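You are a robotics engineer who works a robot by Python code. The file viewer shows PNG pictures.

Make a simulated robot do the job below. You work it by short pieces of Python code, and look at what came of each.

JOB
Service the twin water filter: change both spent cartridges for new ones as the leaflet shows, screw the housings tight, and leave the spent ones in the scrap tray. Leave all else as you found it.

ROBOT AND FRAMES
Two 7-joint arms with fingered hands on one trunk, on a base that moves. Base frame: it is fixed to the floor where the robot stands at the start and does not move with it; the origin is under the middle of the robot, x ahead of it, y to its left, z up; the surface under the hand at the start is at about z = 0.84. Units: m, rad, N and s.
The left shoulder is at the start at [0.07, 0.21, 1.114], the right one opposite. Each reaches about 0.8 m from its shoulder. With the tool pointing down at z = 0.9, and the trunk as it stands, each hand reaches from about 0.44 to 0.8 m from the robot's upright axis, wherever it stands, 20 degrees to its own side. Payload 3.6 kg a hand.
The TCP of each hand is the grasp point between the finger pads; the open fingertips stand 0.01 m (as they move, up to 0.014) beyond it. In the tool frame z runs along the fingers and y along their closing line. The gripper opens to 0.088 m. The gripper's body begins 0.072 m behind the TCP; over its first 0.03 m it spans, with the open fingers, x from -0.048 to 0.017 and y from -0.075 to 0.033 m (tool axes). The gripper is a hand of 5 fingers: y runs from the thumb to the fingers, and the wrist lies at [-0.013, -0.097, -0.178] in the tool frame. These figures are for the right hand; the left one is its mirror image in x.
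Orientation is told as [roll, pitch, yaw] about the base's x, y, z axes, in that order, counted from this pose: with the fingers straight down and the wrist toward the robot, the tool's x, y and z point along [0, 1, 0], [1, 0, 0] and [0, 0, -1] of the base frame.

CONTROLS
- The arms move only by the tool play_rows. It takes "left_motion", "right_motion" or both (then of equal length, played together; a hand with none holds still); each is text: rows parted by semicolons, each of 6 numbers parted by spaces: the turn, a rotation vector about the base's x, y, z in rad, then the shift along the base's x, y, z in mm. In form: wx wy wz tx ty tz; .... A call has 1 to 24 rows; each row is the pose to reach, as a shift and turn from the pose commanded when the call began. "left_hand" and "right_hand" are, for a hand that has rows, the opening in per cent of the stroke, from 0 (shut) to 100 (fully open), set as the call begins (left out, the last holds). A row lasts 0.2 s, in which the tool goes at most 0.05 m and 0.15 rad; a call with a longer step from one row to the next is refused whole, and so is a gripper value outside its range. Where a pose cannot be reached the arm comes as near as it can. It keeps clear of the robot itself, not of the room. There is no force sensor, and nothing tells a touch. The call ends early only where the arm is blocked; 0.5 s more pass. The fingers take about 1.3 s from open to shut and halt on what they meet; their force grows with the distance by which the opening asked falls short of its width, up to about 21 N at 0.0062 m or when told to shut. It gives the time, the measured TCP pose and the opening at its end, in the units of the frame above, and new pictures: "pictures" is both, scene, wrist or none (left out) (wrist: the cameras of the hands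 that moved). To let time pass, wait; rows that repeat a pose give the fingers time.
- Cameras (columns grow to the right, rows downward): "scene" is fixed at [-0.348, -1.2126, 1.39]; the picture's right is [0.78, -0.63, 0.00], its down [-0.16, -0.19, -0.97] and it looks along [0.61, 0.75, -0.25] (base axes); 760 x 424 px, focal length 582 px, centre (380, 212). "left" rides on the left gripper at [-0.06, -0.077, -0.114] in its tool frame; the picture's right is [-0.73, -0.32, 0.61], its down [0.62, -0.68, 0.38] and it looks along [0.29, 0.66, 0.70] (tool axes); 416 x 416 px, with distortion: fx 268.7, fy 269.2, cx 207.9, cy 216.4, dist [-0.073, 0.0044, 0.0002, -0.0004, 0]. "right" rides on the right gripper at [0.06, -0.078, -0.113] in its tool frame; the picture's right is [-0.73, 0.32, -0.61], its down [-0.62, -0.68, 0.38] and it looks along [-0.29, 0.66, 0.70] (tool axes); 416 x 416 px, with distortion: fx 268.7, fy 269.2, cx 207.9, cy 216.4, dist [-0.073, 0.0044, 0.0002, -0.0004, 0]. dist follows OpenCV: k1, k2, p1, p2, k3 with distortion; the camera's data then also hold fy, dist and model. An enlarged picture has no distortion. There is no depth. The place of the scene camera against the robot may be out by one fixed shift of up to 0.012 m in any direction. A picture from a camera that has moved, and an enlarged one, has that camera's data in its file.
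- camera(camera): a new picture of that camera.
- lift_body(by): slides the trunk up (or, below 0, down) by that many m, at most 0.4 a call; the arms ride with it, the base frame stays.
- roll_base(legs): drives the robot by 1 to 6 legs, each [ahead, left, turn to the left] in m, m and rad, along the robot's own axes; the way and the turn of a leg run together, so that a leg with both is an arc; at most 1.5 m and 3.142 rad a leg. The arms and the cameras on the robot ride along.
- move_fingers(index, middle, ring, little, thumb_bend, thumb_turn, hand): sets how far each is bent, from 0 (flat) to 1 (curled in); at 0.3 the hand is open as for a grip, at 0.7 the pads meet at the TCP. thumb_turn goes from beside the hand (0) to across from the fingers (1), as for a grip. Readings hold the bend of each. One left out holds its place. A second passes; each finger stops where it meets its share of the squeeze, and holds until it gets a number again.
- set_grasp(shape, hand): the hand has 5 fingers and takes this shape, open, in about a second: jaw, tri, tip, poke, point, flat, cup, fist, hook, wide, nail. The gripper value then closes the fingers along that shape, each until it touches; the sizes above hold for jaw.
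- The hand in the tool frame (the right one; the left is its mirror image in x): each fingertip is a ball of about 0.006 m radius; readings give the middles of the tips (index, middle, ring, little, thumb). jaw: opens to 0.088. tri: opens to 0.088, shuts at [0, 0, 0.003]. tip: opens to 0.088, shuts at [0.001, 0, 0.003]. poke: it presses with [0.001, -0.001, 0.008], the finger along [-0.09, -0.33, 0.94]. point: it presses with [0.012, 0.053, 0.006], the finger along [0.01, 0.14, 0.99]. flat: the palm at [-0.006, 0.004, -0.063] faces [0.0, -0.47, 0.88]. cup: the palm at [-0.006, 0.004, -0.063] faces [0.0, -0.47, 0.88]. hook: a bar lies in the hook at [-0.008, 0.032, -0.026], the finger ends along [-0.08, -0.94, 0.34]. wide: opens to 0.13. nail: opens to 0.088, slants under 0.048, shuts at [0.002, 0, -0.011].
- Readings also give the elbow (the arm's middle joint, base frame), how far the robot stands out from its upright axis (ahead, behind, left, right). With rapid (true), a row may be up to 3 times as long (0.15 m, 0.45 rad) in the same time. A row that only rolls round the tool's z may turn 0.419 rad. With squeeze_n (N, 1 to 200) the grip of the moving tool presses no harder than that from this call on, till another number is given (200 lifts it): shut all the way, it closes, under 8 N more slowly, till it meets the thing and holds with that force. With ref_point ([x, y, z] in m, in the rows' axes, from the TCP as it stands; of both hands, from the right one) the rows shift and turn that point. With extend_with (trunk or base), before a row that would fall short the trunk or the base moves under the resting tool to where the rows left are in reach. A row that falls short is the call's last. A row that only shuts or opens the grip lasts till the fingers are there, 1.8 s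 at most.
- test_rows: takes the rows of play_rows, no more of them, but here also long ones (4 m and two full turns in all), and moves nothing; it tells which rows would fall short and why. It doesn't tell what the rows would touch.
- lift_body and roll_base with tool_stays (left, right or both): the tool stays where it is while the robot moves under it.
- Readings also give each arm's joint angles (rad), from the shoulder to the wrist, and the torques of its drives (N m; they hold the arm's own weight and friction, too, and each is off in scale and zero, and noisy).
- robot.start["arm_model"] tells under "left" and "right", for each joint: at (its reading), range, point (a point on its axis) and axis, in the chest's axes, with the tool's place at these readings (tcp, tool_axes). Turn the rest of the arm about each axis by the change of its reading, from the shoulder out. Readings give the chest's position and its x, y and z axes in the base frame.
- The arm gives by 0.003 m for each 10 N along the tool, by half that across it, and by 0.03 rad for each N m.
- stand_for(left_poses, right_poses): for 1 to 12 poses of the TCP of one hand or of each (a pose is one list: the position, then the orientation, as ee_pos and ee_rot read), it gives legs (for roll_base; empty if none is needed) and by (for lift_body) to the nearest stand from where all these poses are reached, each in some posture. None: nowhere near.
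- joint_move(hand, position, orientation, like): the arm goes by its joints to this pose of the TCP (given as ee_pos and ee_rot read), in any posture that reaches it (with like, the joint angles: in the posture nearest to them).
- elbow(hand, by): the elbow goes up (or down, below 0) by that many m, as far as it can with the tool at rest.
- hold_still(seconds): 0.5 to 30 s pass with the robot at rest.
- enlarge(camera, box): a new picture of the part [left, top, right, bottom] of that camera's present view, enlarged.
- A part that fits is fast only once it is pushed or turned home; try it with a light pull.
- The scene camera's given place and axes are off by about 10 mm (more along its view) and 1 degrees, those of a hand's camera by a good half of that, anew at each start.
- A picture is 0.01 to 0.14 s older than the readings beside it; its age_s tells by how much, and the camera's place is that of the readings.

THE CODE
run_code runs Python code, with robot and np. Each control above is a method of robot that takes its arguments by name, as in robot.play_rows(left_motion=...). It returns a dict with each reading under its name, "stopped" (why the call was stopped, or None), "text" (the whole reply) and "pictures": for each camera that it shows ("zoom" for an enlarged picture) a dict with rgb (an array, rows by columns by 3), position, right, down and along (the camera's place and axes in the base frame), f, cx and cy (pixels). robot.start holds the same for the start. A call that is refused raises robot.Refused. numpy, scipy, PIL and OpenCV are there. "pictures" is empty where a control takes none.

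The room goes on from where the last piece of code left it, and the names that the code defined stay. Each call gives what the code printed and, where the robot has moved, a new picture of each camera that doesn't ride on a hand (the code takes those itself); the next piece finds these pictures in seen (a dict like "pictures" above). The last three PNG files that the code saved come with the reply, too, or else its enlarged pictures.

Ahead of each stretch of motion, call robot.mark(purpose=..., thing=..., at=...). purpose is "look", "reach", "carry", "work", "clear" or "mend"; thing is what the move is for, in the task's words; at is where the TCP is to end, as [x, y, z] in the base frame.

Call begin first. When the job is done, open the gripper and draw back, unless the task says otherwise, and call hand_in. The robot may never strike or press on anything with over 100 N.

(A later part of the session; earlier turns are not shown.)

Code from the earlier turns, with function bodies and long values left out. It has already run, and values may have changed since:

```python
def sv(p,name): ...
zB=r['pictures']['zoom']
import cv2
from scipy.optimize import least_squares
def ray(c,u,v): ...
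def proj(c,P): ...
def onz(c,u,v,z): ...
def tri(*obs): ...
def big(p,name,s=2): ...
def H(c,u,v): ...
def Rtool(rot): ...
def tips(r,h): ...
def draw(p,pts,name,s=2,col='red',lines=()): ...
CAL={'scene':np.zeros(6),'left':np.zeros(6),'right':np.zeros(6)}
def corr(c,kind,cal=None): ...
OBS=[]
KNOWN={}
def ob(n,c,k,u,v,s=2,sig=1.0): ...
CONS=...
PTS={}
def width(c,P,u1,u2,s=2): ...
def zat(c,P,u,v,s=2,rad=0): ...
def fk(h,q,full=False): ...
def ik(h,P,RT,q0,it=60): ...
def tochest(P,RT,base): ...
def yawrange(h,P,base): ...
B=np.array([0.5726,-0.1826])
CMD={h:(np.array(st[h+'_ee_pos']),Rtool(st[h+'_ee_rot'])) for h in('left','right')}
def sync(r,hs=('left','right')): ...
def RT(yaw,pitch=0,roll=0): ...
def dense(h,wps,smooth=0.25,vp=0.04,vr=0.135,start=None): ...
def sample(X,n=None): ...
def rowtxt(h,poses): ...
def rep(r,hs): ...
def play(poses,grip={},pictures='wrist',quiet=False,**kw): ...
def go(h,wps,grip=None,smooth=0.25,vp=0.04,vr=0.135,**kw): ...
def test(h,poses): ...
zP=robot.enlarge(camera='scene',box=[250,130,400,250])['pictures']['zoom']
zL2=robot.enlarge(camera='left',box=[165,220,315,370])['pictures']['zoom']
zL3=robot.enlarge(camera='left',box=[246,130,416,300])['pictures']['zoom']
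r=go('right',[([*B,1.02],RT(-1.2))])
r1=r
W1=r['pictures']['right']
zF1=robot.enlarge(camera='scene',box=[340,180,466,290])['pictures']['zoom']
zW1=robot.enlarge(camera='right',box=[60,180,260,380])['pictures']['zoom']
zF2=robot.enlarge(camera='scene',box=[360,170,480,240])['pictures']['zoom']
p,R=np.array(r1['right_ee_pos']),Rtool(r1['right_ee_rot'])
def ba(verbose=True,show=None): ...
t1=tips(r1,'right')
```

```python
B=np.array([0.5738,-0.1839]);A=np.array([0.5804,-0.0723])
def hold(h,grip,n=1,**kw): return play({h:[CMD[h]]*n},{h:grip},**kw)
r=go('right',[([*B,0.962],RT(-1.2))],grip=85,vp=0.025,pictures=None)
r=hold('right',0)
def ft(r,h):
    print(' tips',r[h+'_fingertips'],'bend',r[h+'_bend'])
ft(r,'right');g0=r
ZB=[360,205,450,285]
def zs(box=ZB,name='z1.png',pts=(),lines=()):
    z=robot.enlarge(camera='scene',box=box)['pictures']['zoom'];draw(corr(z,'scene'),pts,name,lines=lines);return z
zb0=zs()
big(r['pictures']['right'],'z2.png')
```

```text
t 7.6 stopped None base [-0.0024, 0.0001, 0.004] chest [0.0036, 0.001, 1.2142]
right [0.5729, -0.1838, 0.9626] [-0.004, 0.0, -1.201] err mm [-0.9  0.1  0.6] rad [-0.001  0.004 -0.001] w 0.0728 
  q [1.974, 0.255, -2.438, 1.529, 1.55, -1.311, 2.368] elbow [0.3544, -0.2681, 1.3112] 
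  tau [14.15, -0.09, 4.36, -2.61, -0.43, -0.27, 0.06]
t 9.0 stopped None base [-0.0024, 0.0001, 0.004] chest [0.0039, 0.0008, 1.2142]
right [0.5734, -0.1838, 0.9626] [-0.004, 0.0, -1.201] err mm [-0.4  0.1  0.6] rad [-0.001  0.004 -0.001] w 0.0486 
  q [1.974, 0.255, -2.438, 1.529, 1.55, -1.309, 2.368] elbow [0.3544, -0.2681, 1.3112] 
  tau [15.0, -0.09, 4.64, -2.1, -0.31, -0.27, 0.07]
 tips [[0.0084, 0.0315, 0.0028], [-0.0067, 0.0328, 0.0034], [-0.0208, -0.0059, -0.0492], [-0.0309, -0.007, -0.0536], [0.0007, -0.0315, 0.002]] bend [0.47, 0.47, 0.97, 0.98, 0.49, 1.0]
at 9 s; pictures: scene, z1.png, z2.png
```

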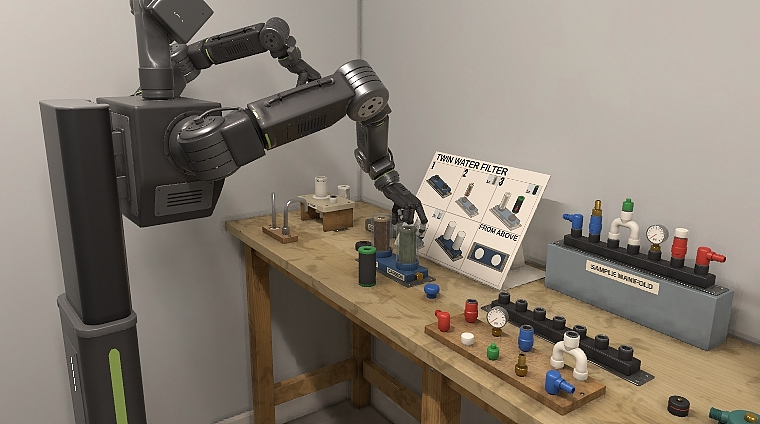

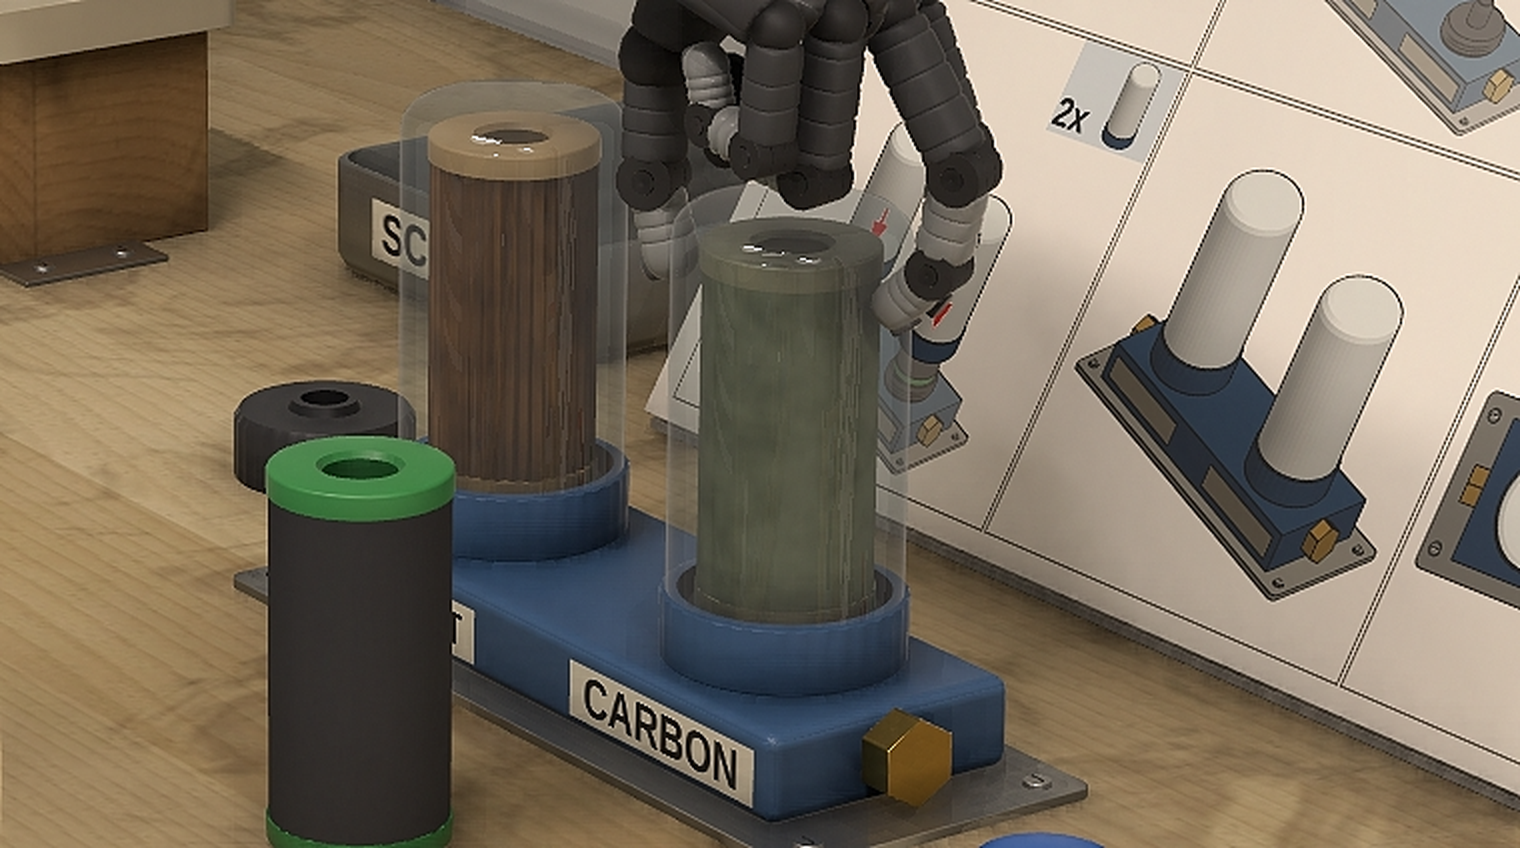

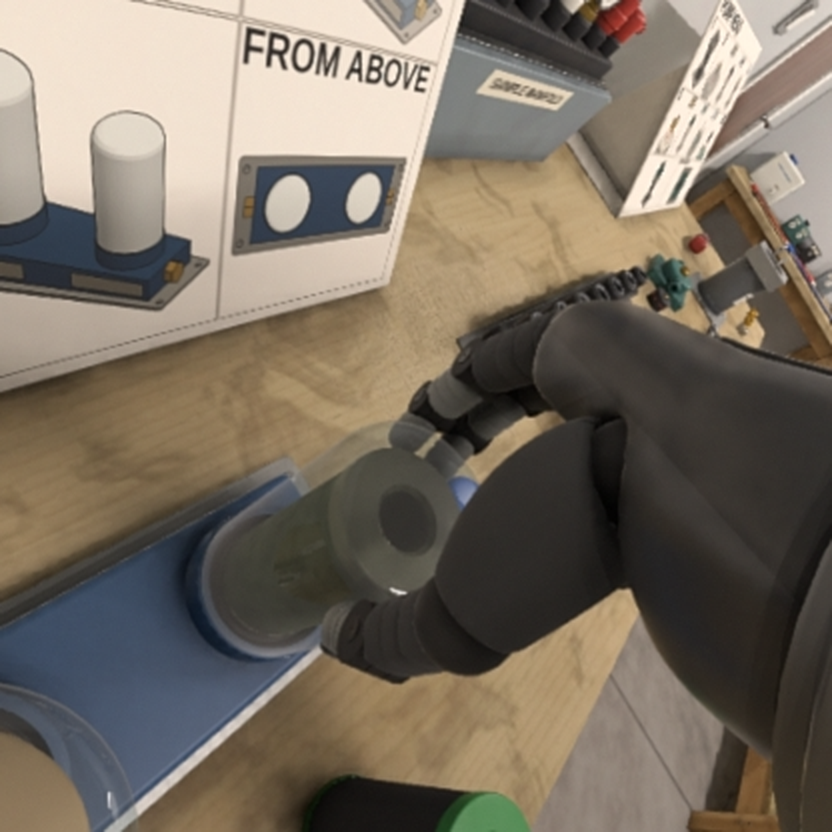

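```python
robot.mark(purpose='work',thing='carbon housing (unscrew)',at=[*B,0.964])
def turn(h,xy,z0,z1,y0,y1,grip=None,vr=0.14,smooth=0.4,**kw):
    n=4
    return go(h,[([*xy,z0+(z1-z0)*k/n],RT(y0+(y1-y0)*k/n)) for k in range(1,n+1)],grip=grip,vr=vr,smooth=smooth,**kw)
r=turn('right',B,0.962,0.9635,-1.2,0.3);ft(r,'right')
ZC=[375,250,445,290]
zb1=zs()
big(r['pictures']['right'],'z2.png')
```

```text
t 12.1 stopped None base [-0.0024, 0.0001, 0.004] chest [0.0033, 0.0004, 1.2144]
right [0.5728, -0.1852, 0.9645] [0.001, 0.0, 0.299] err mm [-1.  -1.3  1. ] rad [ 0.001  0.    -0.001] w 0.044 
  q [1.834, 0.82, -2.152, 1.798, 1.094, -0.686, 0.97] elbow [0.2954, -0.4195, 1.2571] 
  tau [13.35, 0.0, 7.35, -1.86, -0.59, 0.31, -0.03]
 tips [[0.0073, 0.0305, 0.0033], [-0.0069, 0.0305, 0.0034], [-0.0205, -0.0042, -0.0548], [-0.0314, -0.0052, -0.0594], [0.0007, -0.0324, 0.0029]] bend [0.48, 0.47, 1.0, 1.0, 0.53, 0.99]
at 12 s; pictures: scene, z1.png, z2.png
```

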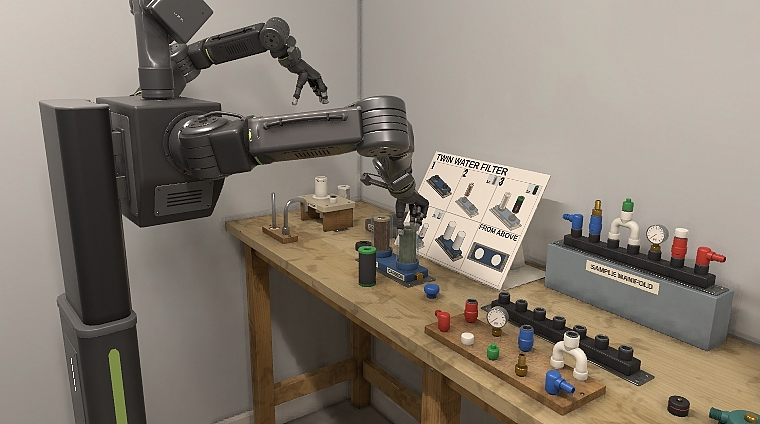

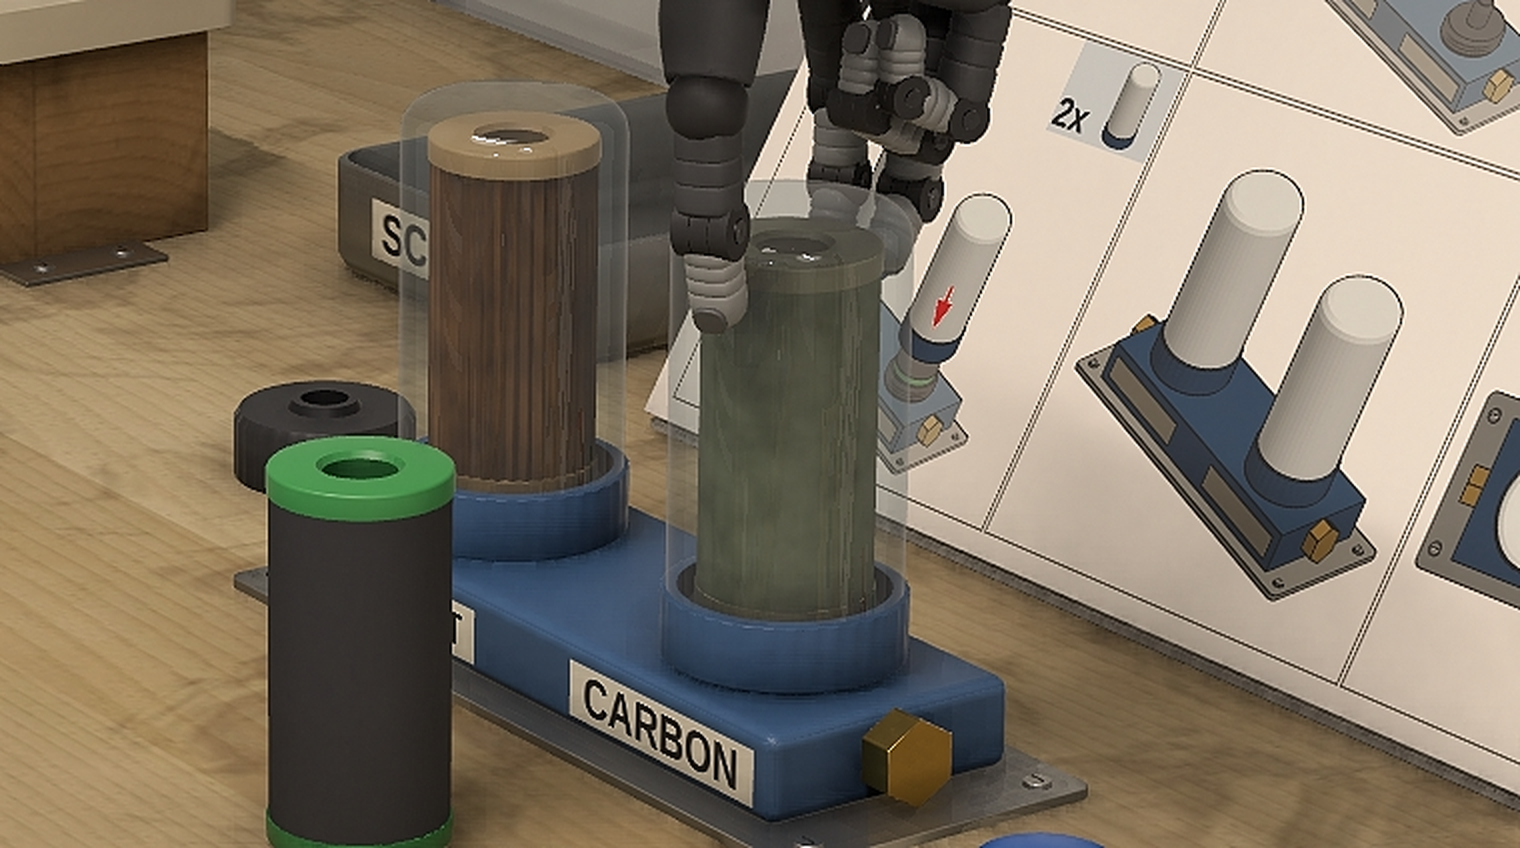

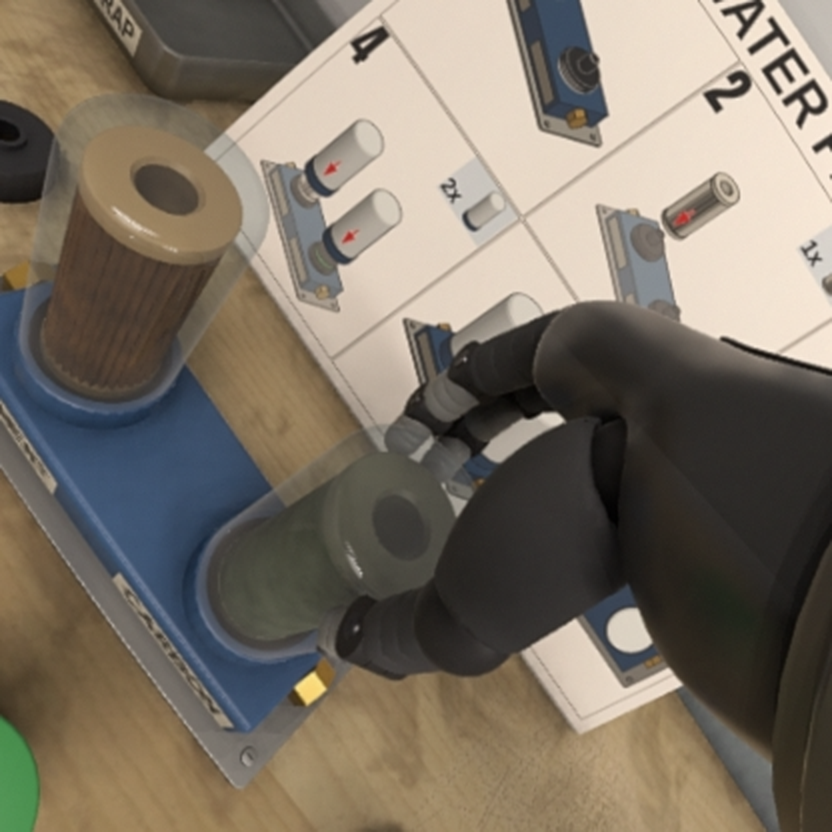

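```python
def edge(z,ref,box):
    # vertical shift (mm, up positive) of a patch given in 2x pixels
    l,t,r_,b=[int(a/2) for a in box]
    f=lambda p:cv2.GaussianBlur(np.asarray(p['rgb']).astype(np.float32),(0,0),0.8)
    a=f(ref)[t:b,l:r_];I=f(z);best=[]
    for dy in np.arange(-45,10,0.25):
        M=np.float32([[1,0,-l],[0,1,-(t+dy)]]);w=cv2.warpAffine(I,M,(r_-l,b-t))
        best.append((np.mean((w-a)**2),dy))
    e,dy=min(best);return round(-dy/z['f']*1.44*1000/0.95,2),round(float(e),1)
CB=[740,605,840,650]
print(edge(zb1,zb0,CB))
r=turn('right',B,0.9635,0.965,0.3,1.95);ft(r,'right')
zb2=zs();print(edge(zb2,zb0,CB))
big(r['pictures']['right'],'z2.png')
```

```text
(np.float64(0.74), 16.5)
t 15.3 stopped None base [-0.0024, 0.0001, 0.004] chest [0.0035, 0.0006, 1.2142]
right [0.5745, -0.1848, 0.9666] [-0.005, -0.005, 1.948] err mm [ 0.7 -0.9  1.6] rad [ 0.006 -0.003 -0.002] w 0.044 
  q [1.545, 0.581, -1.785, 0.984, 2.342, -1.391, -1.686] elbow [0.34, -0.3536, 1.2041] 
  tau [17.83, 0.94, 6.76, -1.33, 0.45, 0.15, -0.07]
 tips [[0.0073, 0.031, 0.0042], [-0.0069, 0.0305, 0.0034], [-0.0205, -0.0042, -0.0548], [-0.0314, -0.0052, -0.0594], [0.0006, -0.032, 0.0035]] bend [0.47, 0.47, 1.0, 1.0, 0.53, 0.99]
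(np.float64(1.35), 8.4)
at 15 s; pictures: scene, z1.png, z2.png
```

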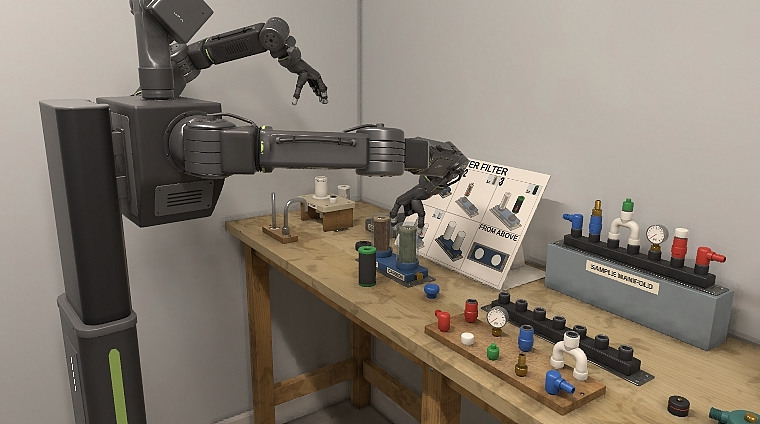

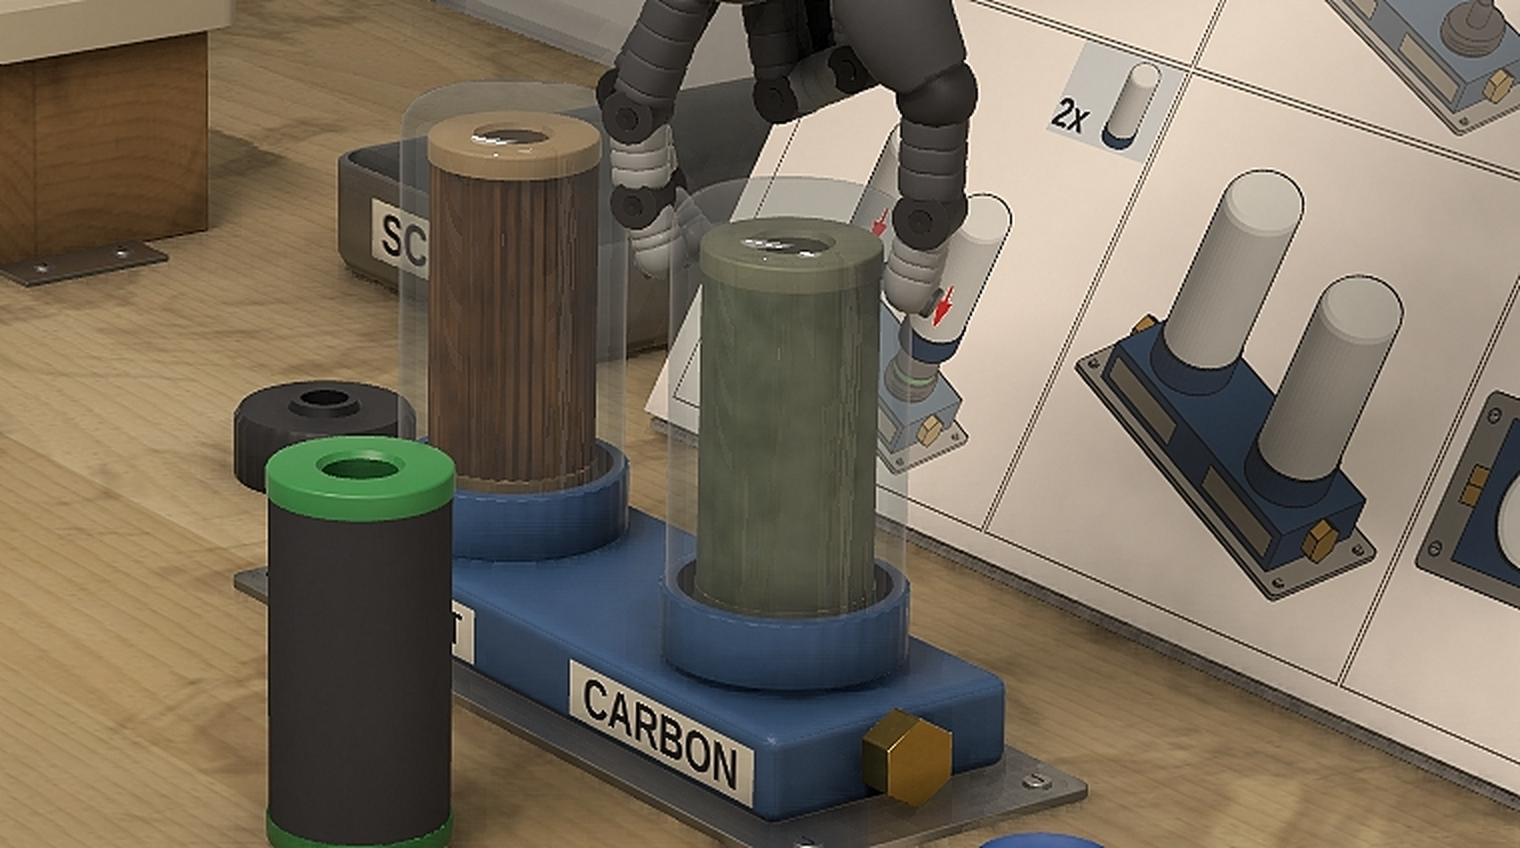

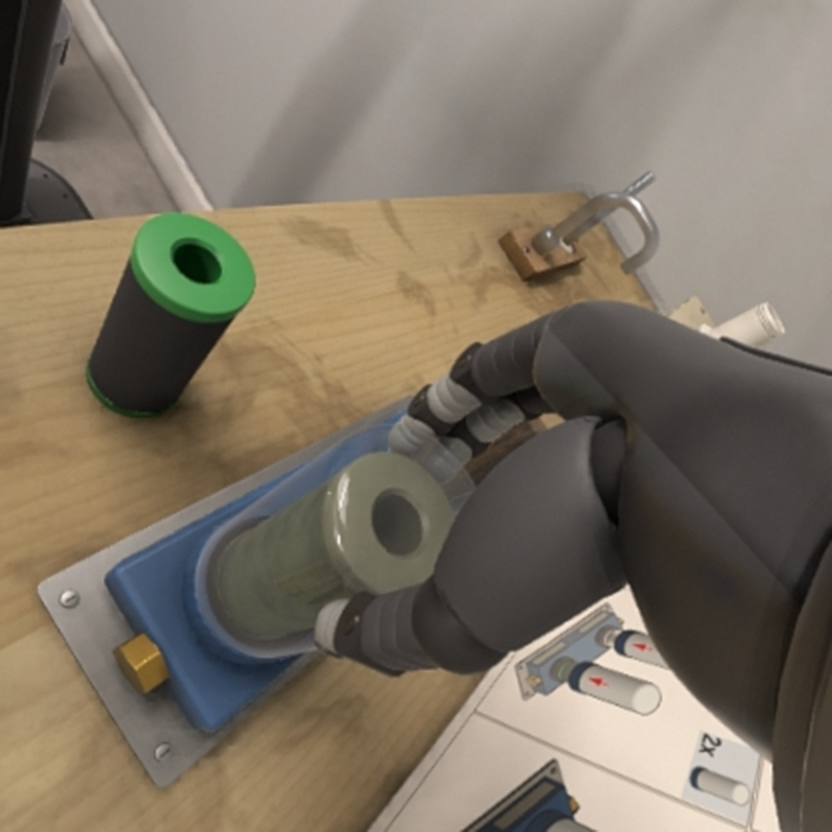

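```python
zW3=robot.enlarge(camera='right',box=[10,90,270,400])['pictures']['zoom'];big(zW3,'z3.png')
def regrip(h,xy,z,y0,y1,op=82):
    p=CMD[h][0].copy();n=int(np.ceil(abs(y1-y0)/0.30))+1
    s=np.cumsum([.5]+[1]*(n-2)+[.5]);s/=s[-1]
    poses=[CMD[h]]+[(p,RT(y0+(y1-y0)*a)) for a in s]+[(np.array([*xy,z]),RT(y1))]
    r=play({h:poses},{h:op},pictures=None,quiet=True)
    if r['stopped']: return r
    r=hold(h,0,quiet=True);return r
r=regrip('right',B,0.9630,1.95,-1.2);rep(r,['right']);ft(r,'right')
if not r['stopped']:
    r=turn('right',B,0.9630,0.9660,-1.2,1.95);ft(r,'right')
    zb3=zs();print(edge(zb3,zb0,CB))
```

```text
t 21.1 stopped None base [-0.0024, 0.0001, 0.004] chest [0.0052, 0.0002, 1.2138]
right [0.5743, -0.185, 0.9634] [-0.001, -0.006, -1.205] err mm [ 0.5 -1.1  0.4] rad [-0.006 -0.001 -0.005] w 0.0544 
  q [1.946, 0.284, -2.384, 1.527, 1.504, -1.36, 2.37] elbow [0.3561, -0.2734, 1.3026] 
  tau [14.5, 0.49, 4.67, -1.92, -0.31, -0.34, 0.04]
 tips [[0.0065, 0.0318, 0.0042], [-0.007, 0.0333, 0.0025], [-0.0213, -0.0062, -0.0466], [-0.0312, -0.006, -0.052], [0.0002, -0.035, 0.0015]] bend [0.46, 0.45, 0.95, 0.96, 0.45, 0.99]
t 27.1 stopped None base [-0.0024, 0.0001, 0.004] chest [0.0048, -0.0009, 1.2123]
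right [0.5727, -0.1851, 0.9655] [-0.007, -0.007, 1.948] err mm [-1.1 -1.2 -0.5] rad [ 0.009 -0.004 -0.002] w 0.0445 
  q [1.541, 0.588, -1.765, 0.991, 2.327, -1.4, -1.676] elbow [0.3405, -0.355, 1.1969] 
  tau [17.06, 1.21, 6.41, -1.83, 0.15, 0.59, -0.1]
 tips [[0.0082, 0.0314, 0.0036], [-0.0079, 0.0311, 0.0032], [-0.0223, -0.0048, -0.0545], [-0.0319, -0.0053, -0.0591], [-0.0005, -0.0307, 0.0033]] bend [0.47, 0.47, 1.0, 1.0, 0.55, 1.0]
(np.float64(3.07), 12.5)
at 27 s; pictures: scene, z3.png, z1.png
```

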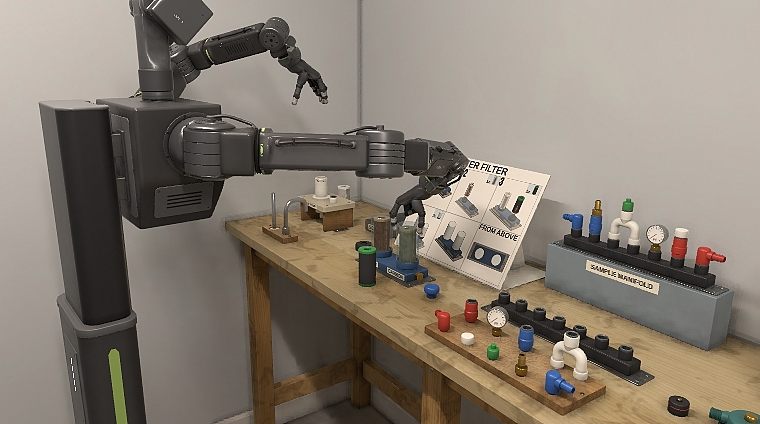

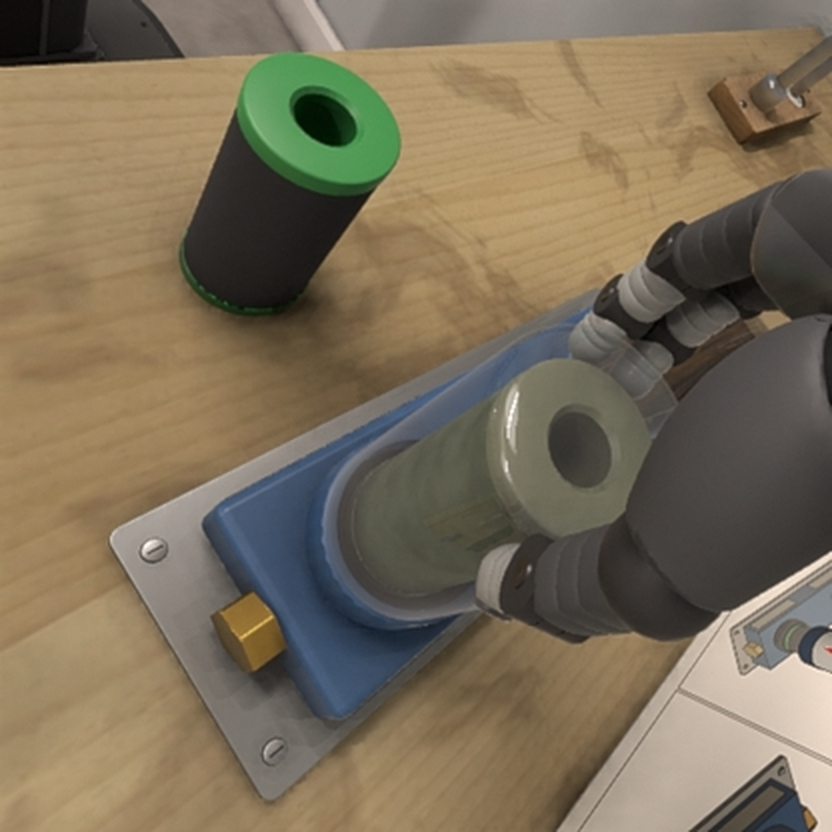

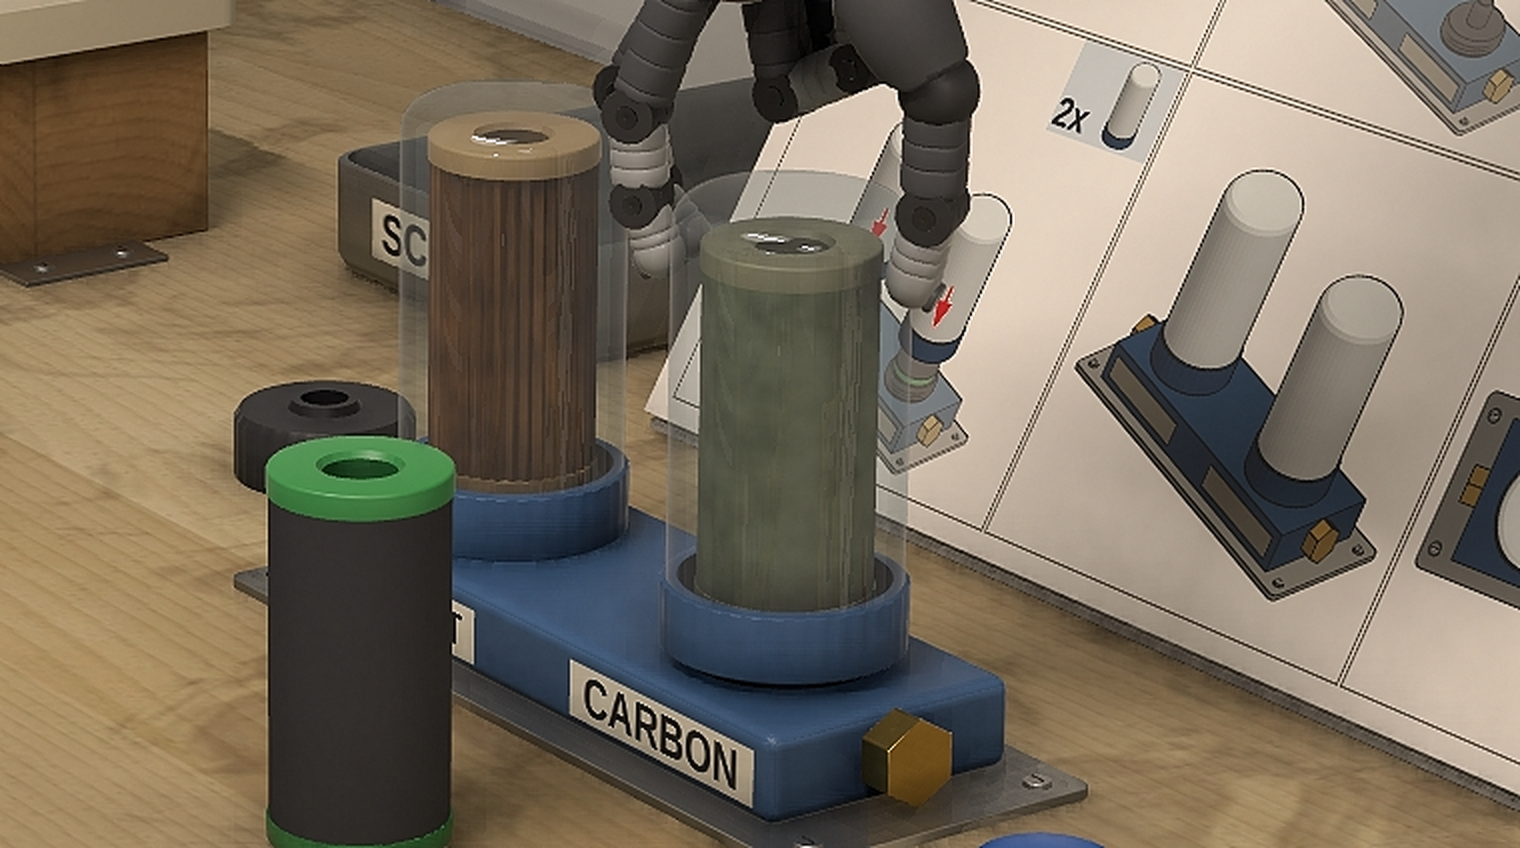

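```python
def regrip(h,xy,z,y0,y1,op=80):
    p=CMD[h][0].copy();n=int(np.ceil(abs(y1-y0)/0.30))+1
    s=np.cumsum([.5]+[1]*(n-2)+[.5]);s/=s[-1]
    poses=[CMD[h]]+[(p,RT(y0+(y1-y0)*a)) for a in s]+[(np.array([*xy,z]),RT(y1))]
    r=play({h:poses},{h:op},pictures=None,quiet=True)
    if r['stopped']: return r
    r=hold(h,0,n=2,quiet=True);return r
r=regrip('right',B,0.9645,1.95,-1.2);rep(r,['right']);ft(r,'right')
if not r['stopped']:
    r=turn('right',B,0.9645,0.9690,-1.2,1.95);ft(r,'right')
    zb4=zs();print(edge(zb4,zb0,CB))
```

```text
t 32.8 stopped None base [-0.0024, 0.0001, 0.004] chest [0.0043, 0.0014, 1.2138]
right [0.5741, -0.1848, 0.9651] [-0.002, 0.001, -1.2] err mm [ 0.3 -0.9  0.6] rad [0.    0.002 0.   ] w 0.0497 
  q [1.97, 0.269, -2.421, 1.529, 1.538, -1.326, 2.361] elbow [0.3556, -0.2738, 1.3105] 
  tau [15.16, 0.23, 4.15, -1.89, -0.34, -0.39, 0.04]
 tips [[0.0073, 0.0301, 0.003], [-0.0073, 0.0317, 0.0029], [-0.0206, -0.0055, -0.0491], [-0.0312, -0.006, -0.0536], [-0.0004, -0.0325, 0.0026]] bend [0.48, 0.48, 0.97, 0.98, 0.47, 0.99]
t 39.0 stopped None base [-0.0024, 0.0001, 0.004] chest [0.0041, -0.0002, 1.2148]
right [0.5724, -0.1852, 0.9684] [0.001, -0.002, 1.951] err mm [-1.4 -1.3 -0.6] rad [0.001 0.002 0.001] w 0.0439 
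  q [1.559, 0.578, -1.808, 0.988, 2.354, -1.393, -1.684] elbow [0.3417, -0.3562, 1.2054] 
  tau [17.84, 1.95, 6.61, -2.28, 0.08, 0.35, -0.07]
 tips [[0.008, 0.0296, 0.0035], [-0.0073, 0.031, 0.0025], [-0.0213, -0.0023, -0.0547], [-0.0307, -0.0048, -0.0591], [0.0003, -0.0326, 0.0024]] bend [0.48, 0.48, 1.0, 1.0, 0.54, 1.0]
(np.float64(4.54), 10.3)
at 39 s; pictures: scene, z1.png
```

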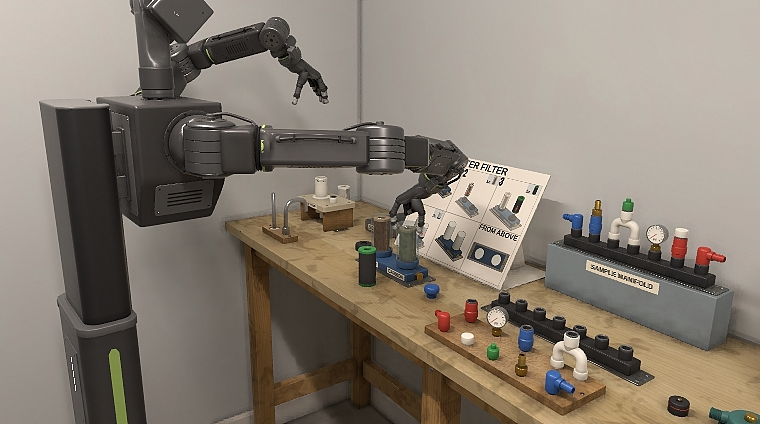

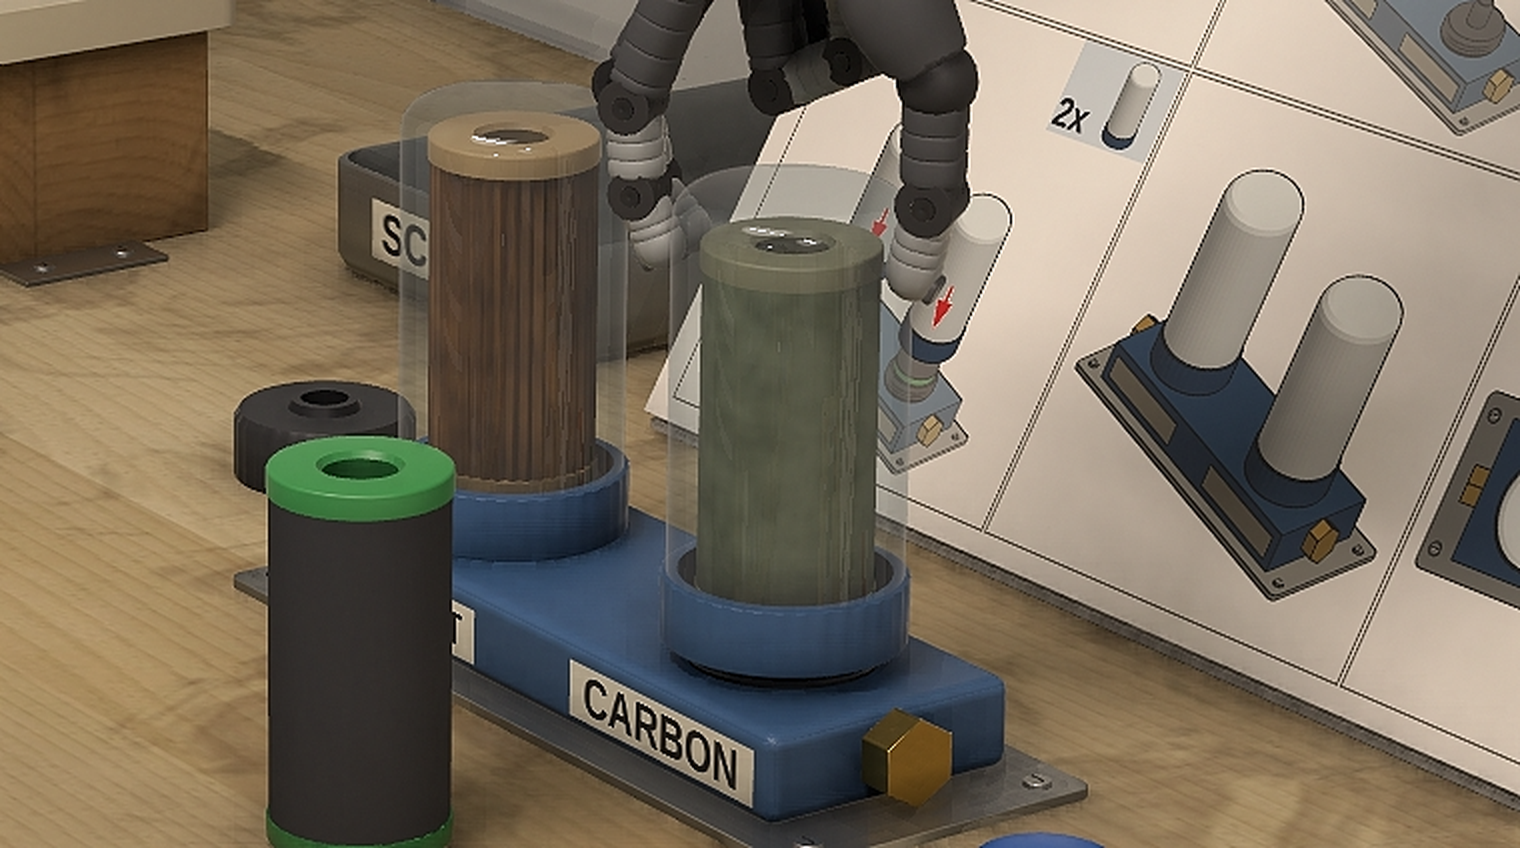

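```python
r=regrip('right',B,0.9660,1.95,-1.2)
if not r['stopped']:
    r=turn('right',B,0.9660,0.9700,-1.2,1.95);ft(r,'right')
    zb5=zs();print(edge(zb5,zb0,CB))
```

```text
t 50.6 stopped None base [-0.0024, 0.0001, 0.004] chest [0.0044, 0.001, 1.2095]
right [0.5724, -0.185, 0.9692] [-0.001, -0.001, 1.947] err mm [-1.4 -1.1 -0.8] rad [ 0.001 -0.001 -0.003] w 0.0435 
  q [1.559, 0.586, -1.778, 0.997, 2.335, -1.405, -1.663] elbow [0.3445, -0.359, 1.2] 
  tau [18.63, 0.53, 7.11, -1.31, 0.63, 0.51, -0.08]
 tips [[0.0079, 0.0295, 0.0026], [-0.0079, 0.031, 0.0028], [-0.0206, -0.004, -0.0542], [-0.031, -0.0043, -0.0589], [0.0011, -0.0311, 0.0029]] bend [0.48, 0.47, 1.0, 1.0, 0.55, 1.0]
(np.float64(5.89), 13.1)
at 51 s; pictures: scene, z1.png
```

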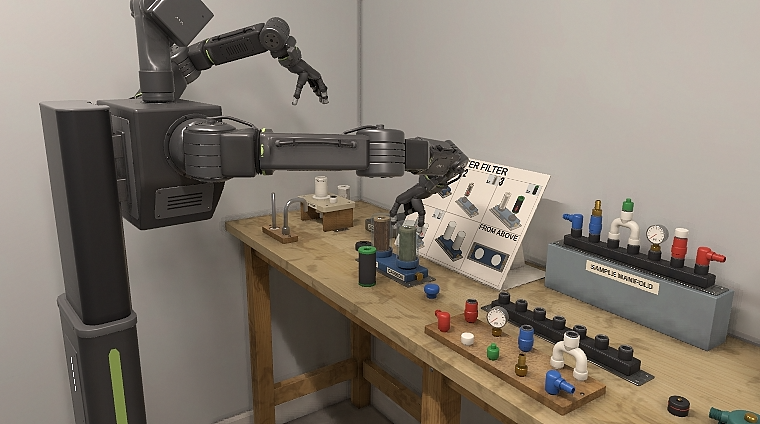

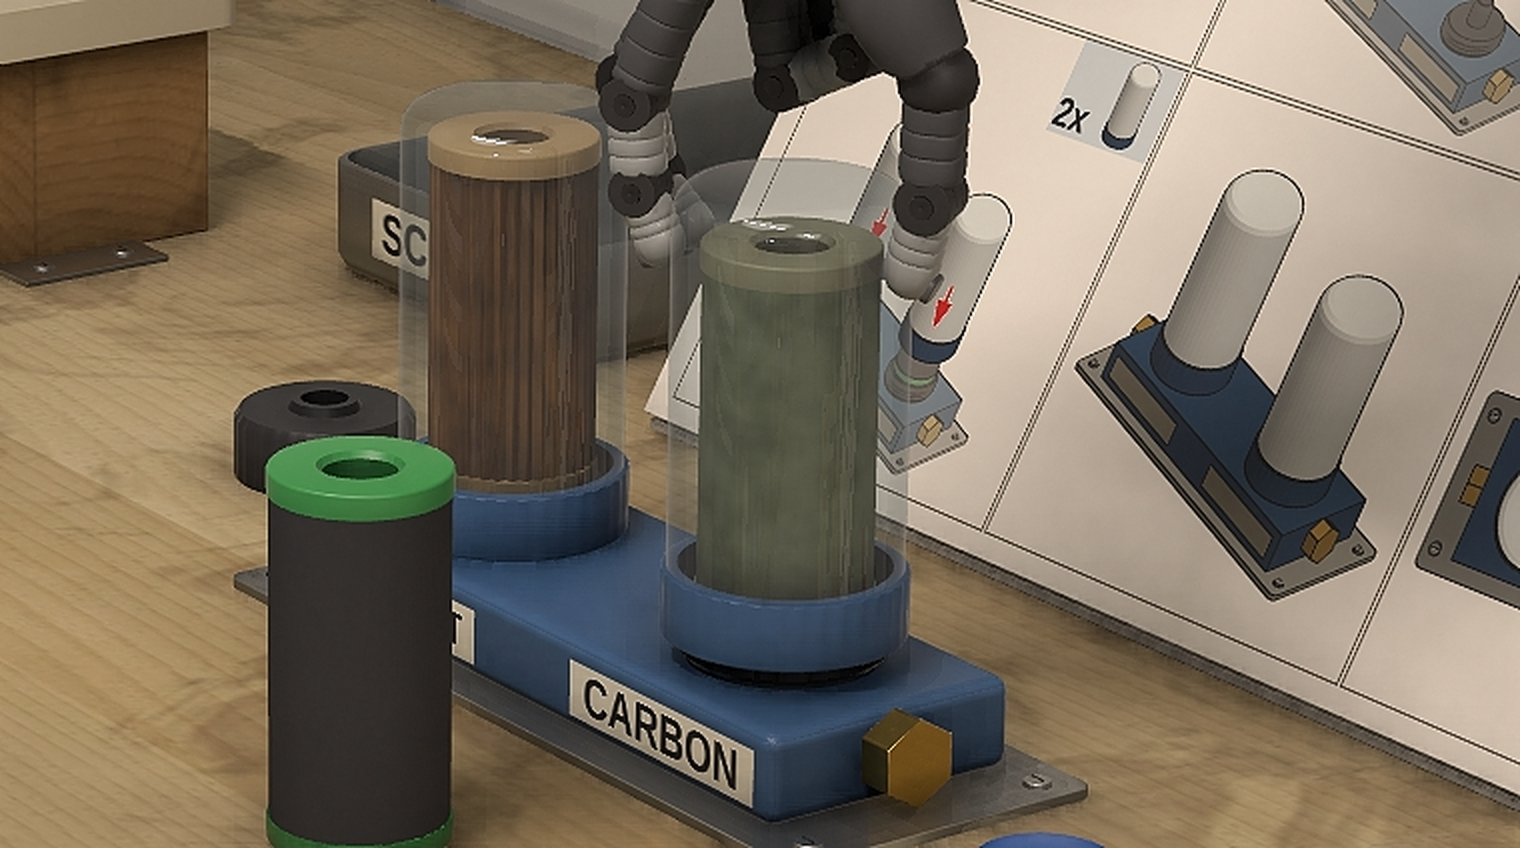

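```python
r=regrip('right',B,0.9675,1.95,-1.2)
if not r['stopped']:
    r=turn('right',B,0.9675,0.9715,-1.2,1.95);ft(r,'right')
    zb6=zs();print(edge(zb6,zb0,CB))
```

```text
t 62.6 stopped None base [-0.0024, 0.0001, 0.004] chest [0.0031, 0.0012, 1.2107]
right [0.5722, -0.1843, 0.9707] [-0.004, -0.003, 1.95] err mm [-1.6 -0.4 -0.8] rad [ 0.004 -0.003 -0.   ] w 0.0452 
  q [1.571, 0.583, -1.805, 0.997, 2.358, -1.396, -1.679] elbow [0.3415, -0.3555, 1.2037] 
  tau [18.34, 2.03, 6.56, -1.88, 0.23, 0.32, -0.04]
 tips [[0.0077, 0.0297, 0.0026], [-0.007, 0.0311, 0.0027], [-0.0213, -0.0041, -0.0552], [-0.0306, -0.0048, -0.0601], [0.0013, -0.0322, 0.0036]] bend [0.48, 0.48, 1.0, 1.0, 0.5, 0.99]
(np.float64(7.49), 10.3)
at 63 s; pictures: scene, z1.png
```

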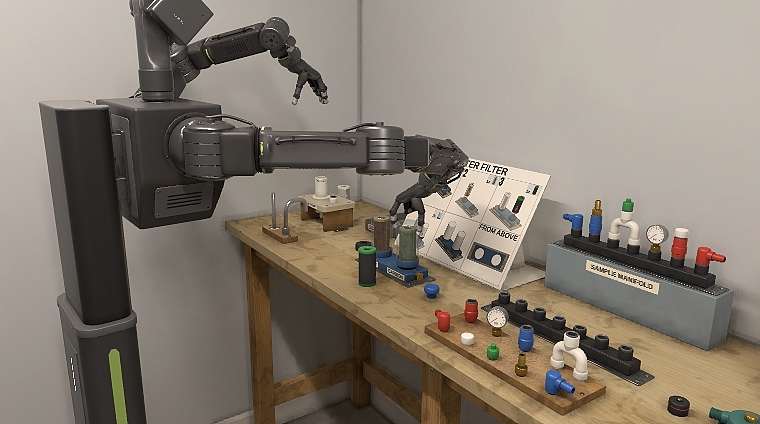

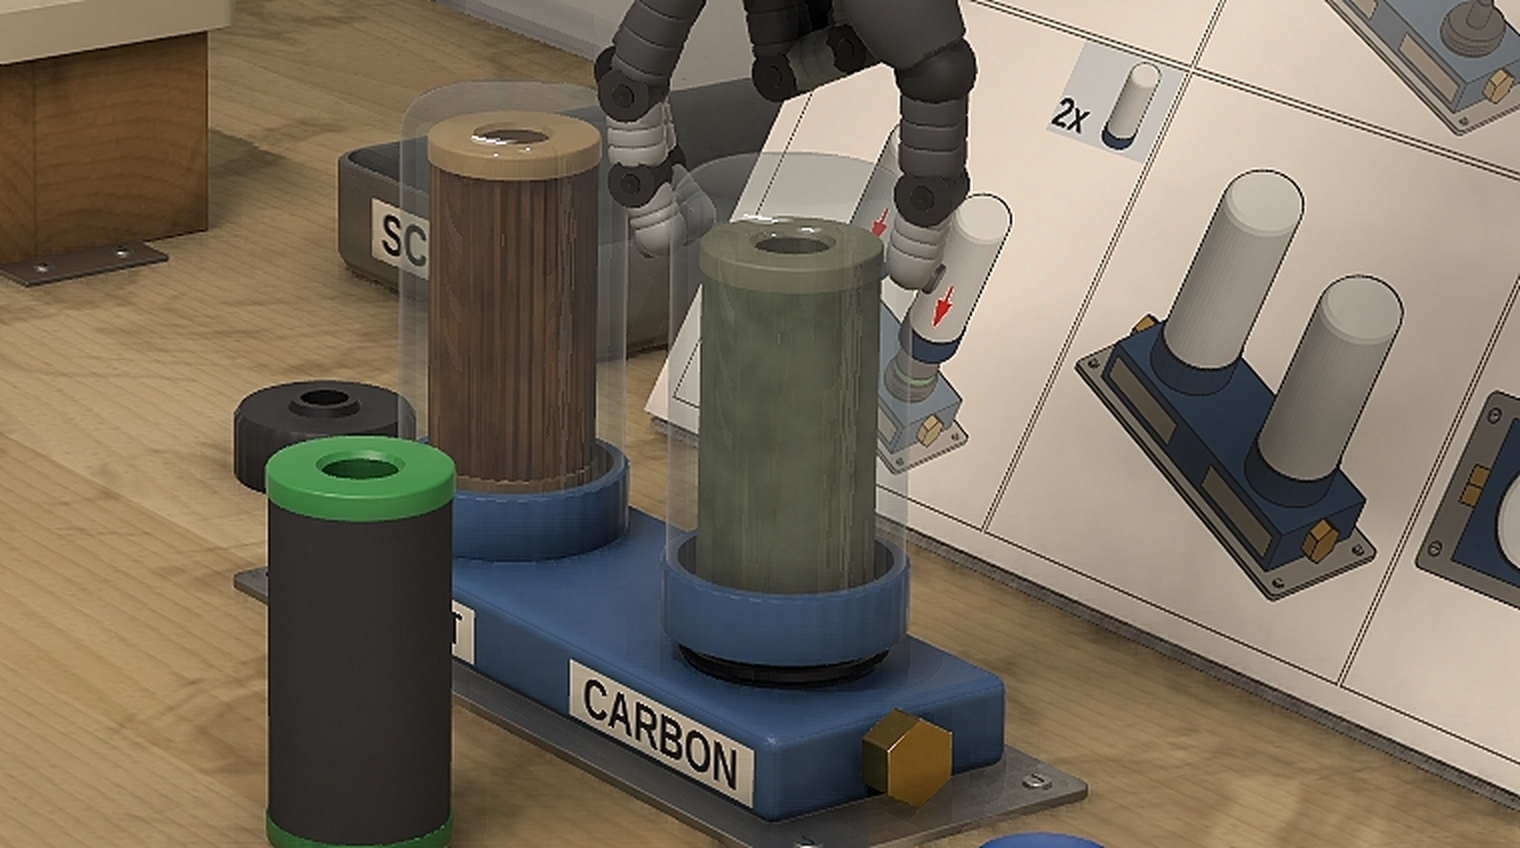

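```python
r=regrip('right',B,0.9690,1.95,-1.2)
if not r['stopped']:
    r=turn('right',B,0.9690,0.9730,-1.2,1.95);ft(r,'right')
    zb7=zs();print(edge(zb7,zb0,CB))
```

```text
t 76.7 stopped None base [-0.0024, 0.0001, 0.004] chest [0.004, 0.0011, 1.2153]
right [0.5727, -0.1838, 0.9732] [-0.003, -0.001, 1.951] err mm [-1.1  0.1  0.2] rad [ 0.002 -0.002  0.001] w 0.0445 
  q [1.541, 0.585, -1.754, 0.99, 2.318, -1.41, -1.669] elbow [0.3412, -0.3569, 1.2031] 
  tau [20.03, 1.25, 7.78, -1.41, 0.61, 0.52, 0.04]
 tips [[0.0072, 0.031, 0.0024], [-0.0072, 0.032, 0.0034], [-0.0207, -0.0037, -0.0552], [-0.0309, -0.0048, -0.0593], [-0.0003, -0.0306, 0.0031]] bend [0.47, 0.47, 1.0, 1.0, 0.55, 1.0]
(np.float64(8.96), 12.7)
at 77 s; pictures: scene, z1.png
```

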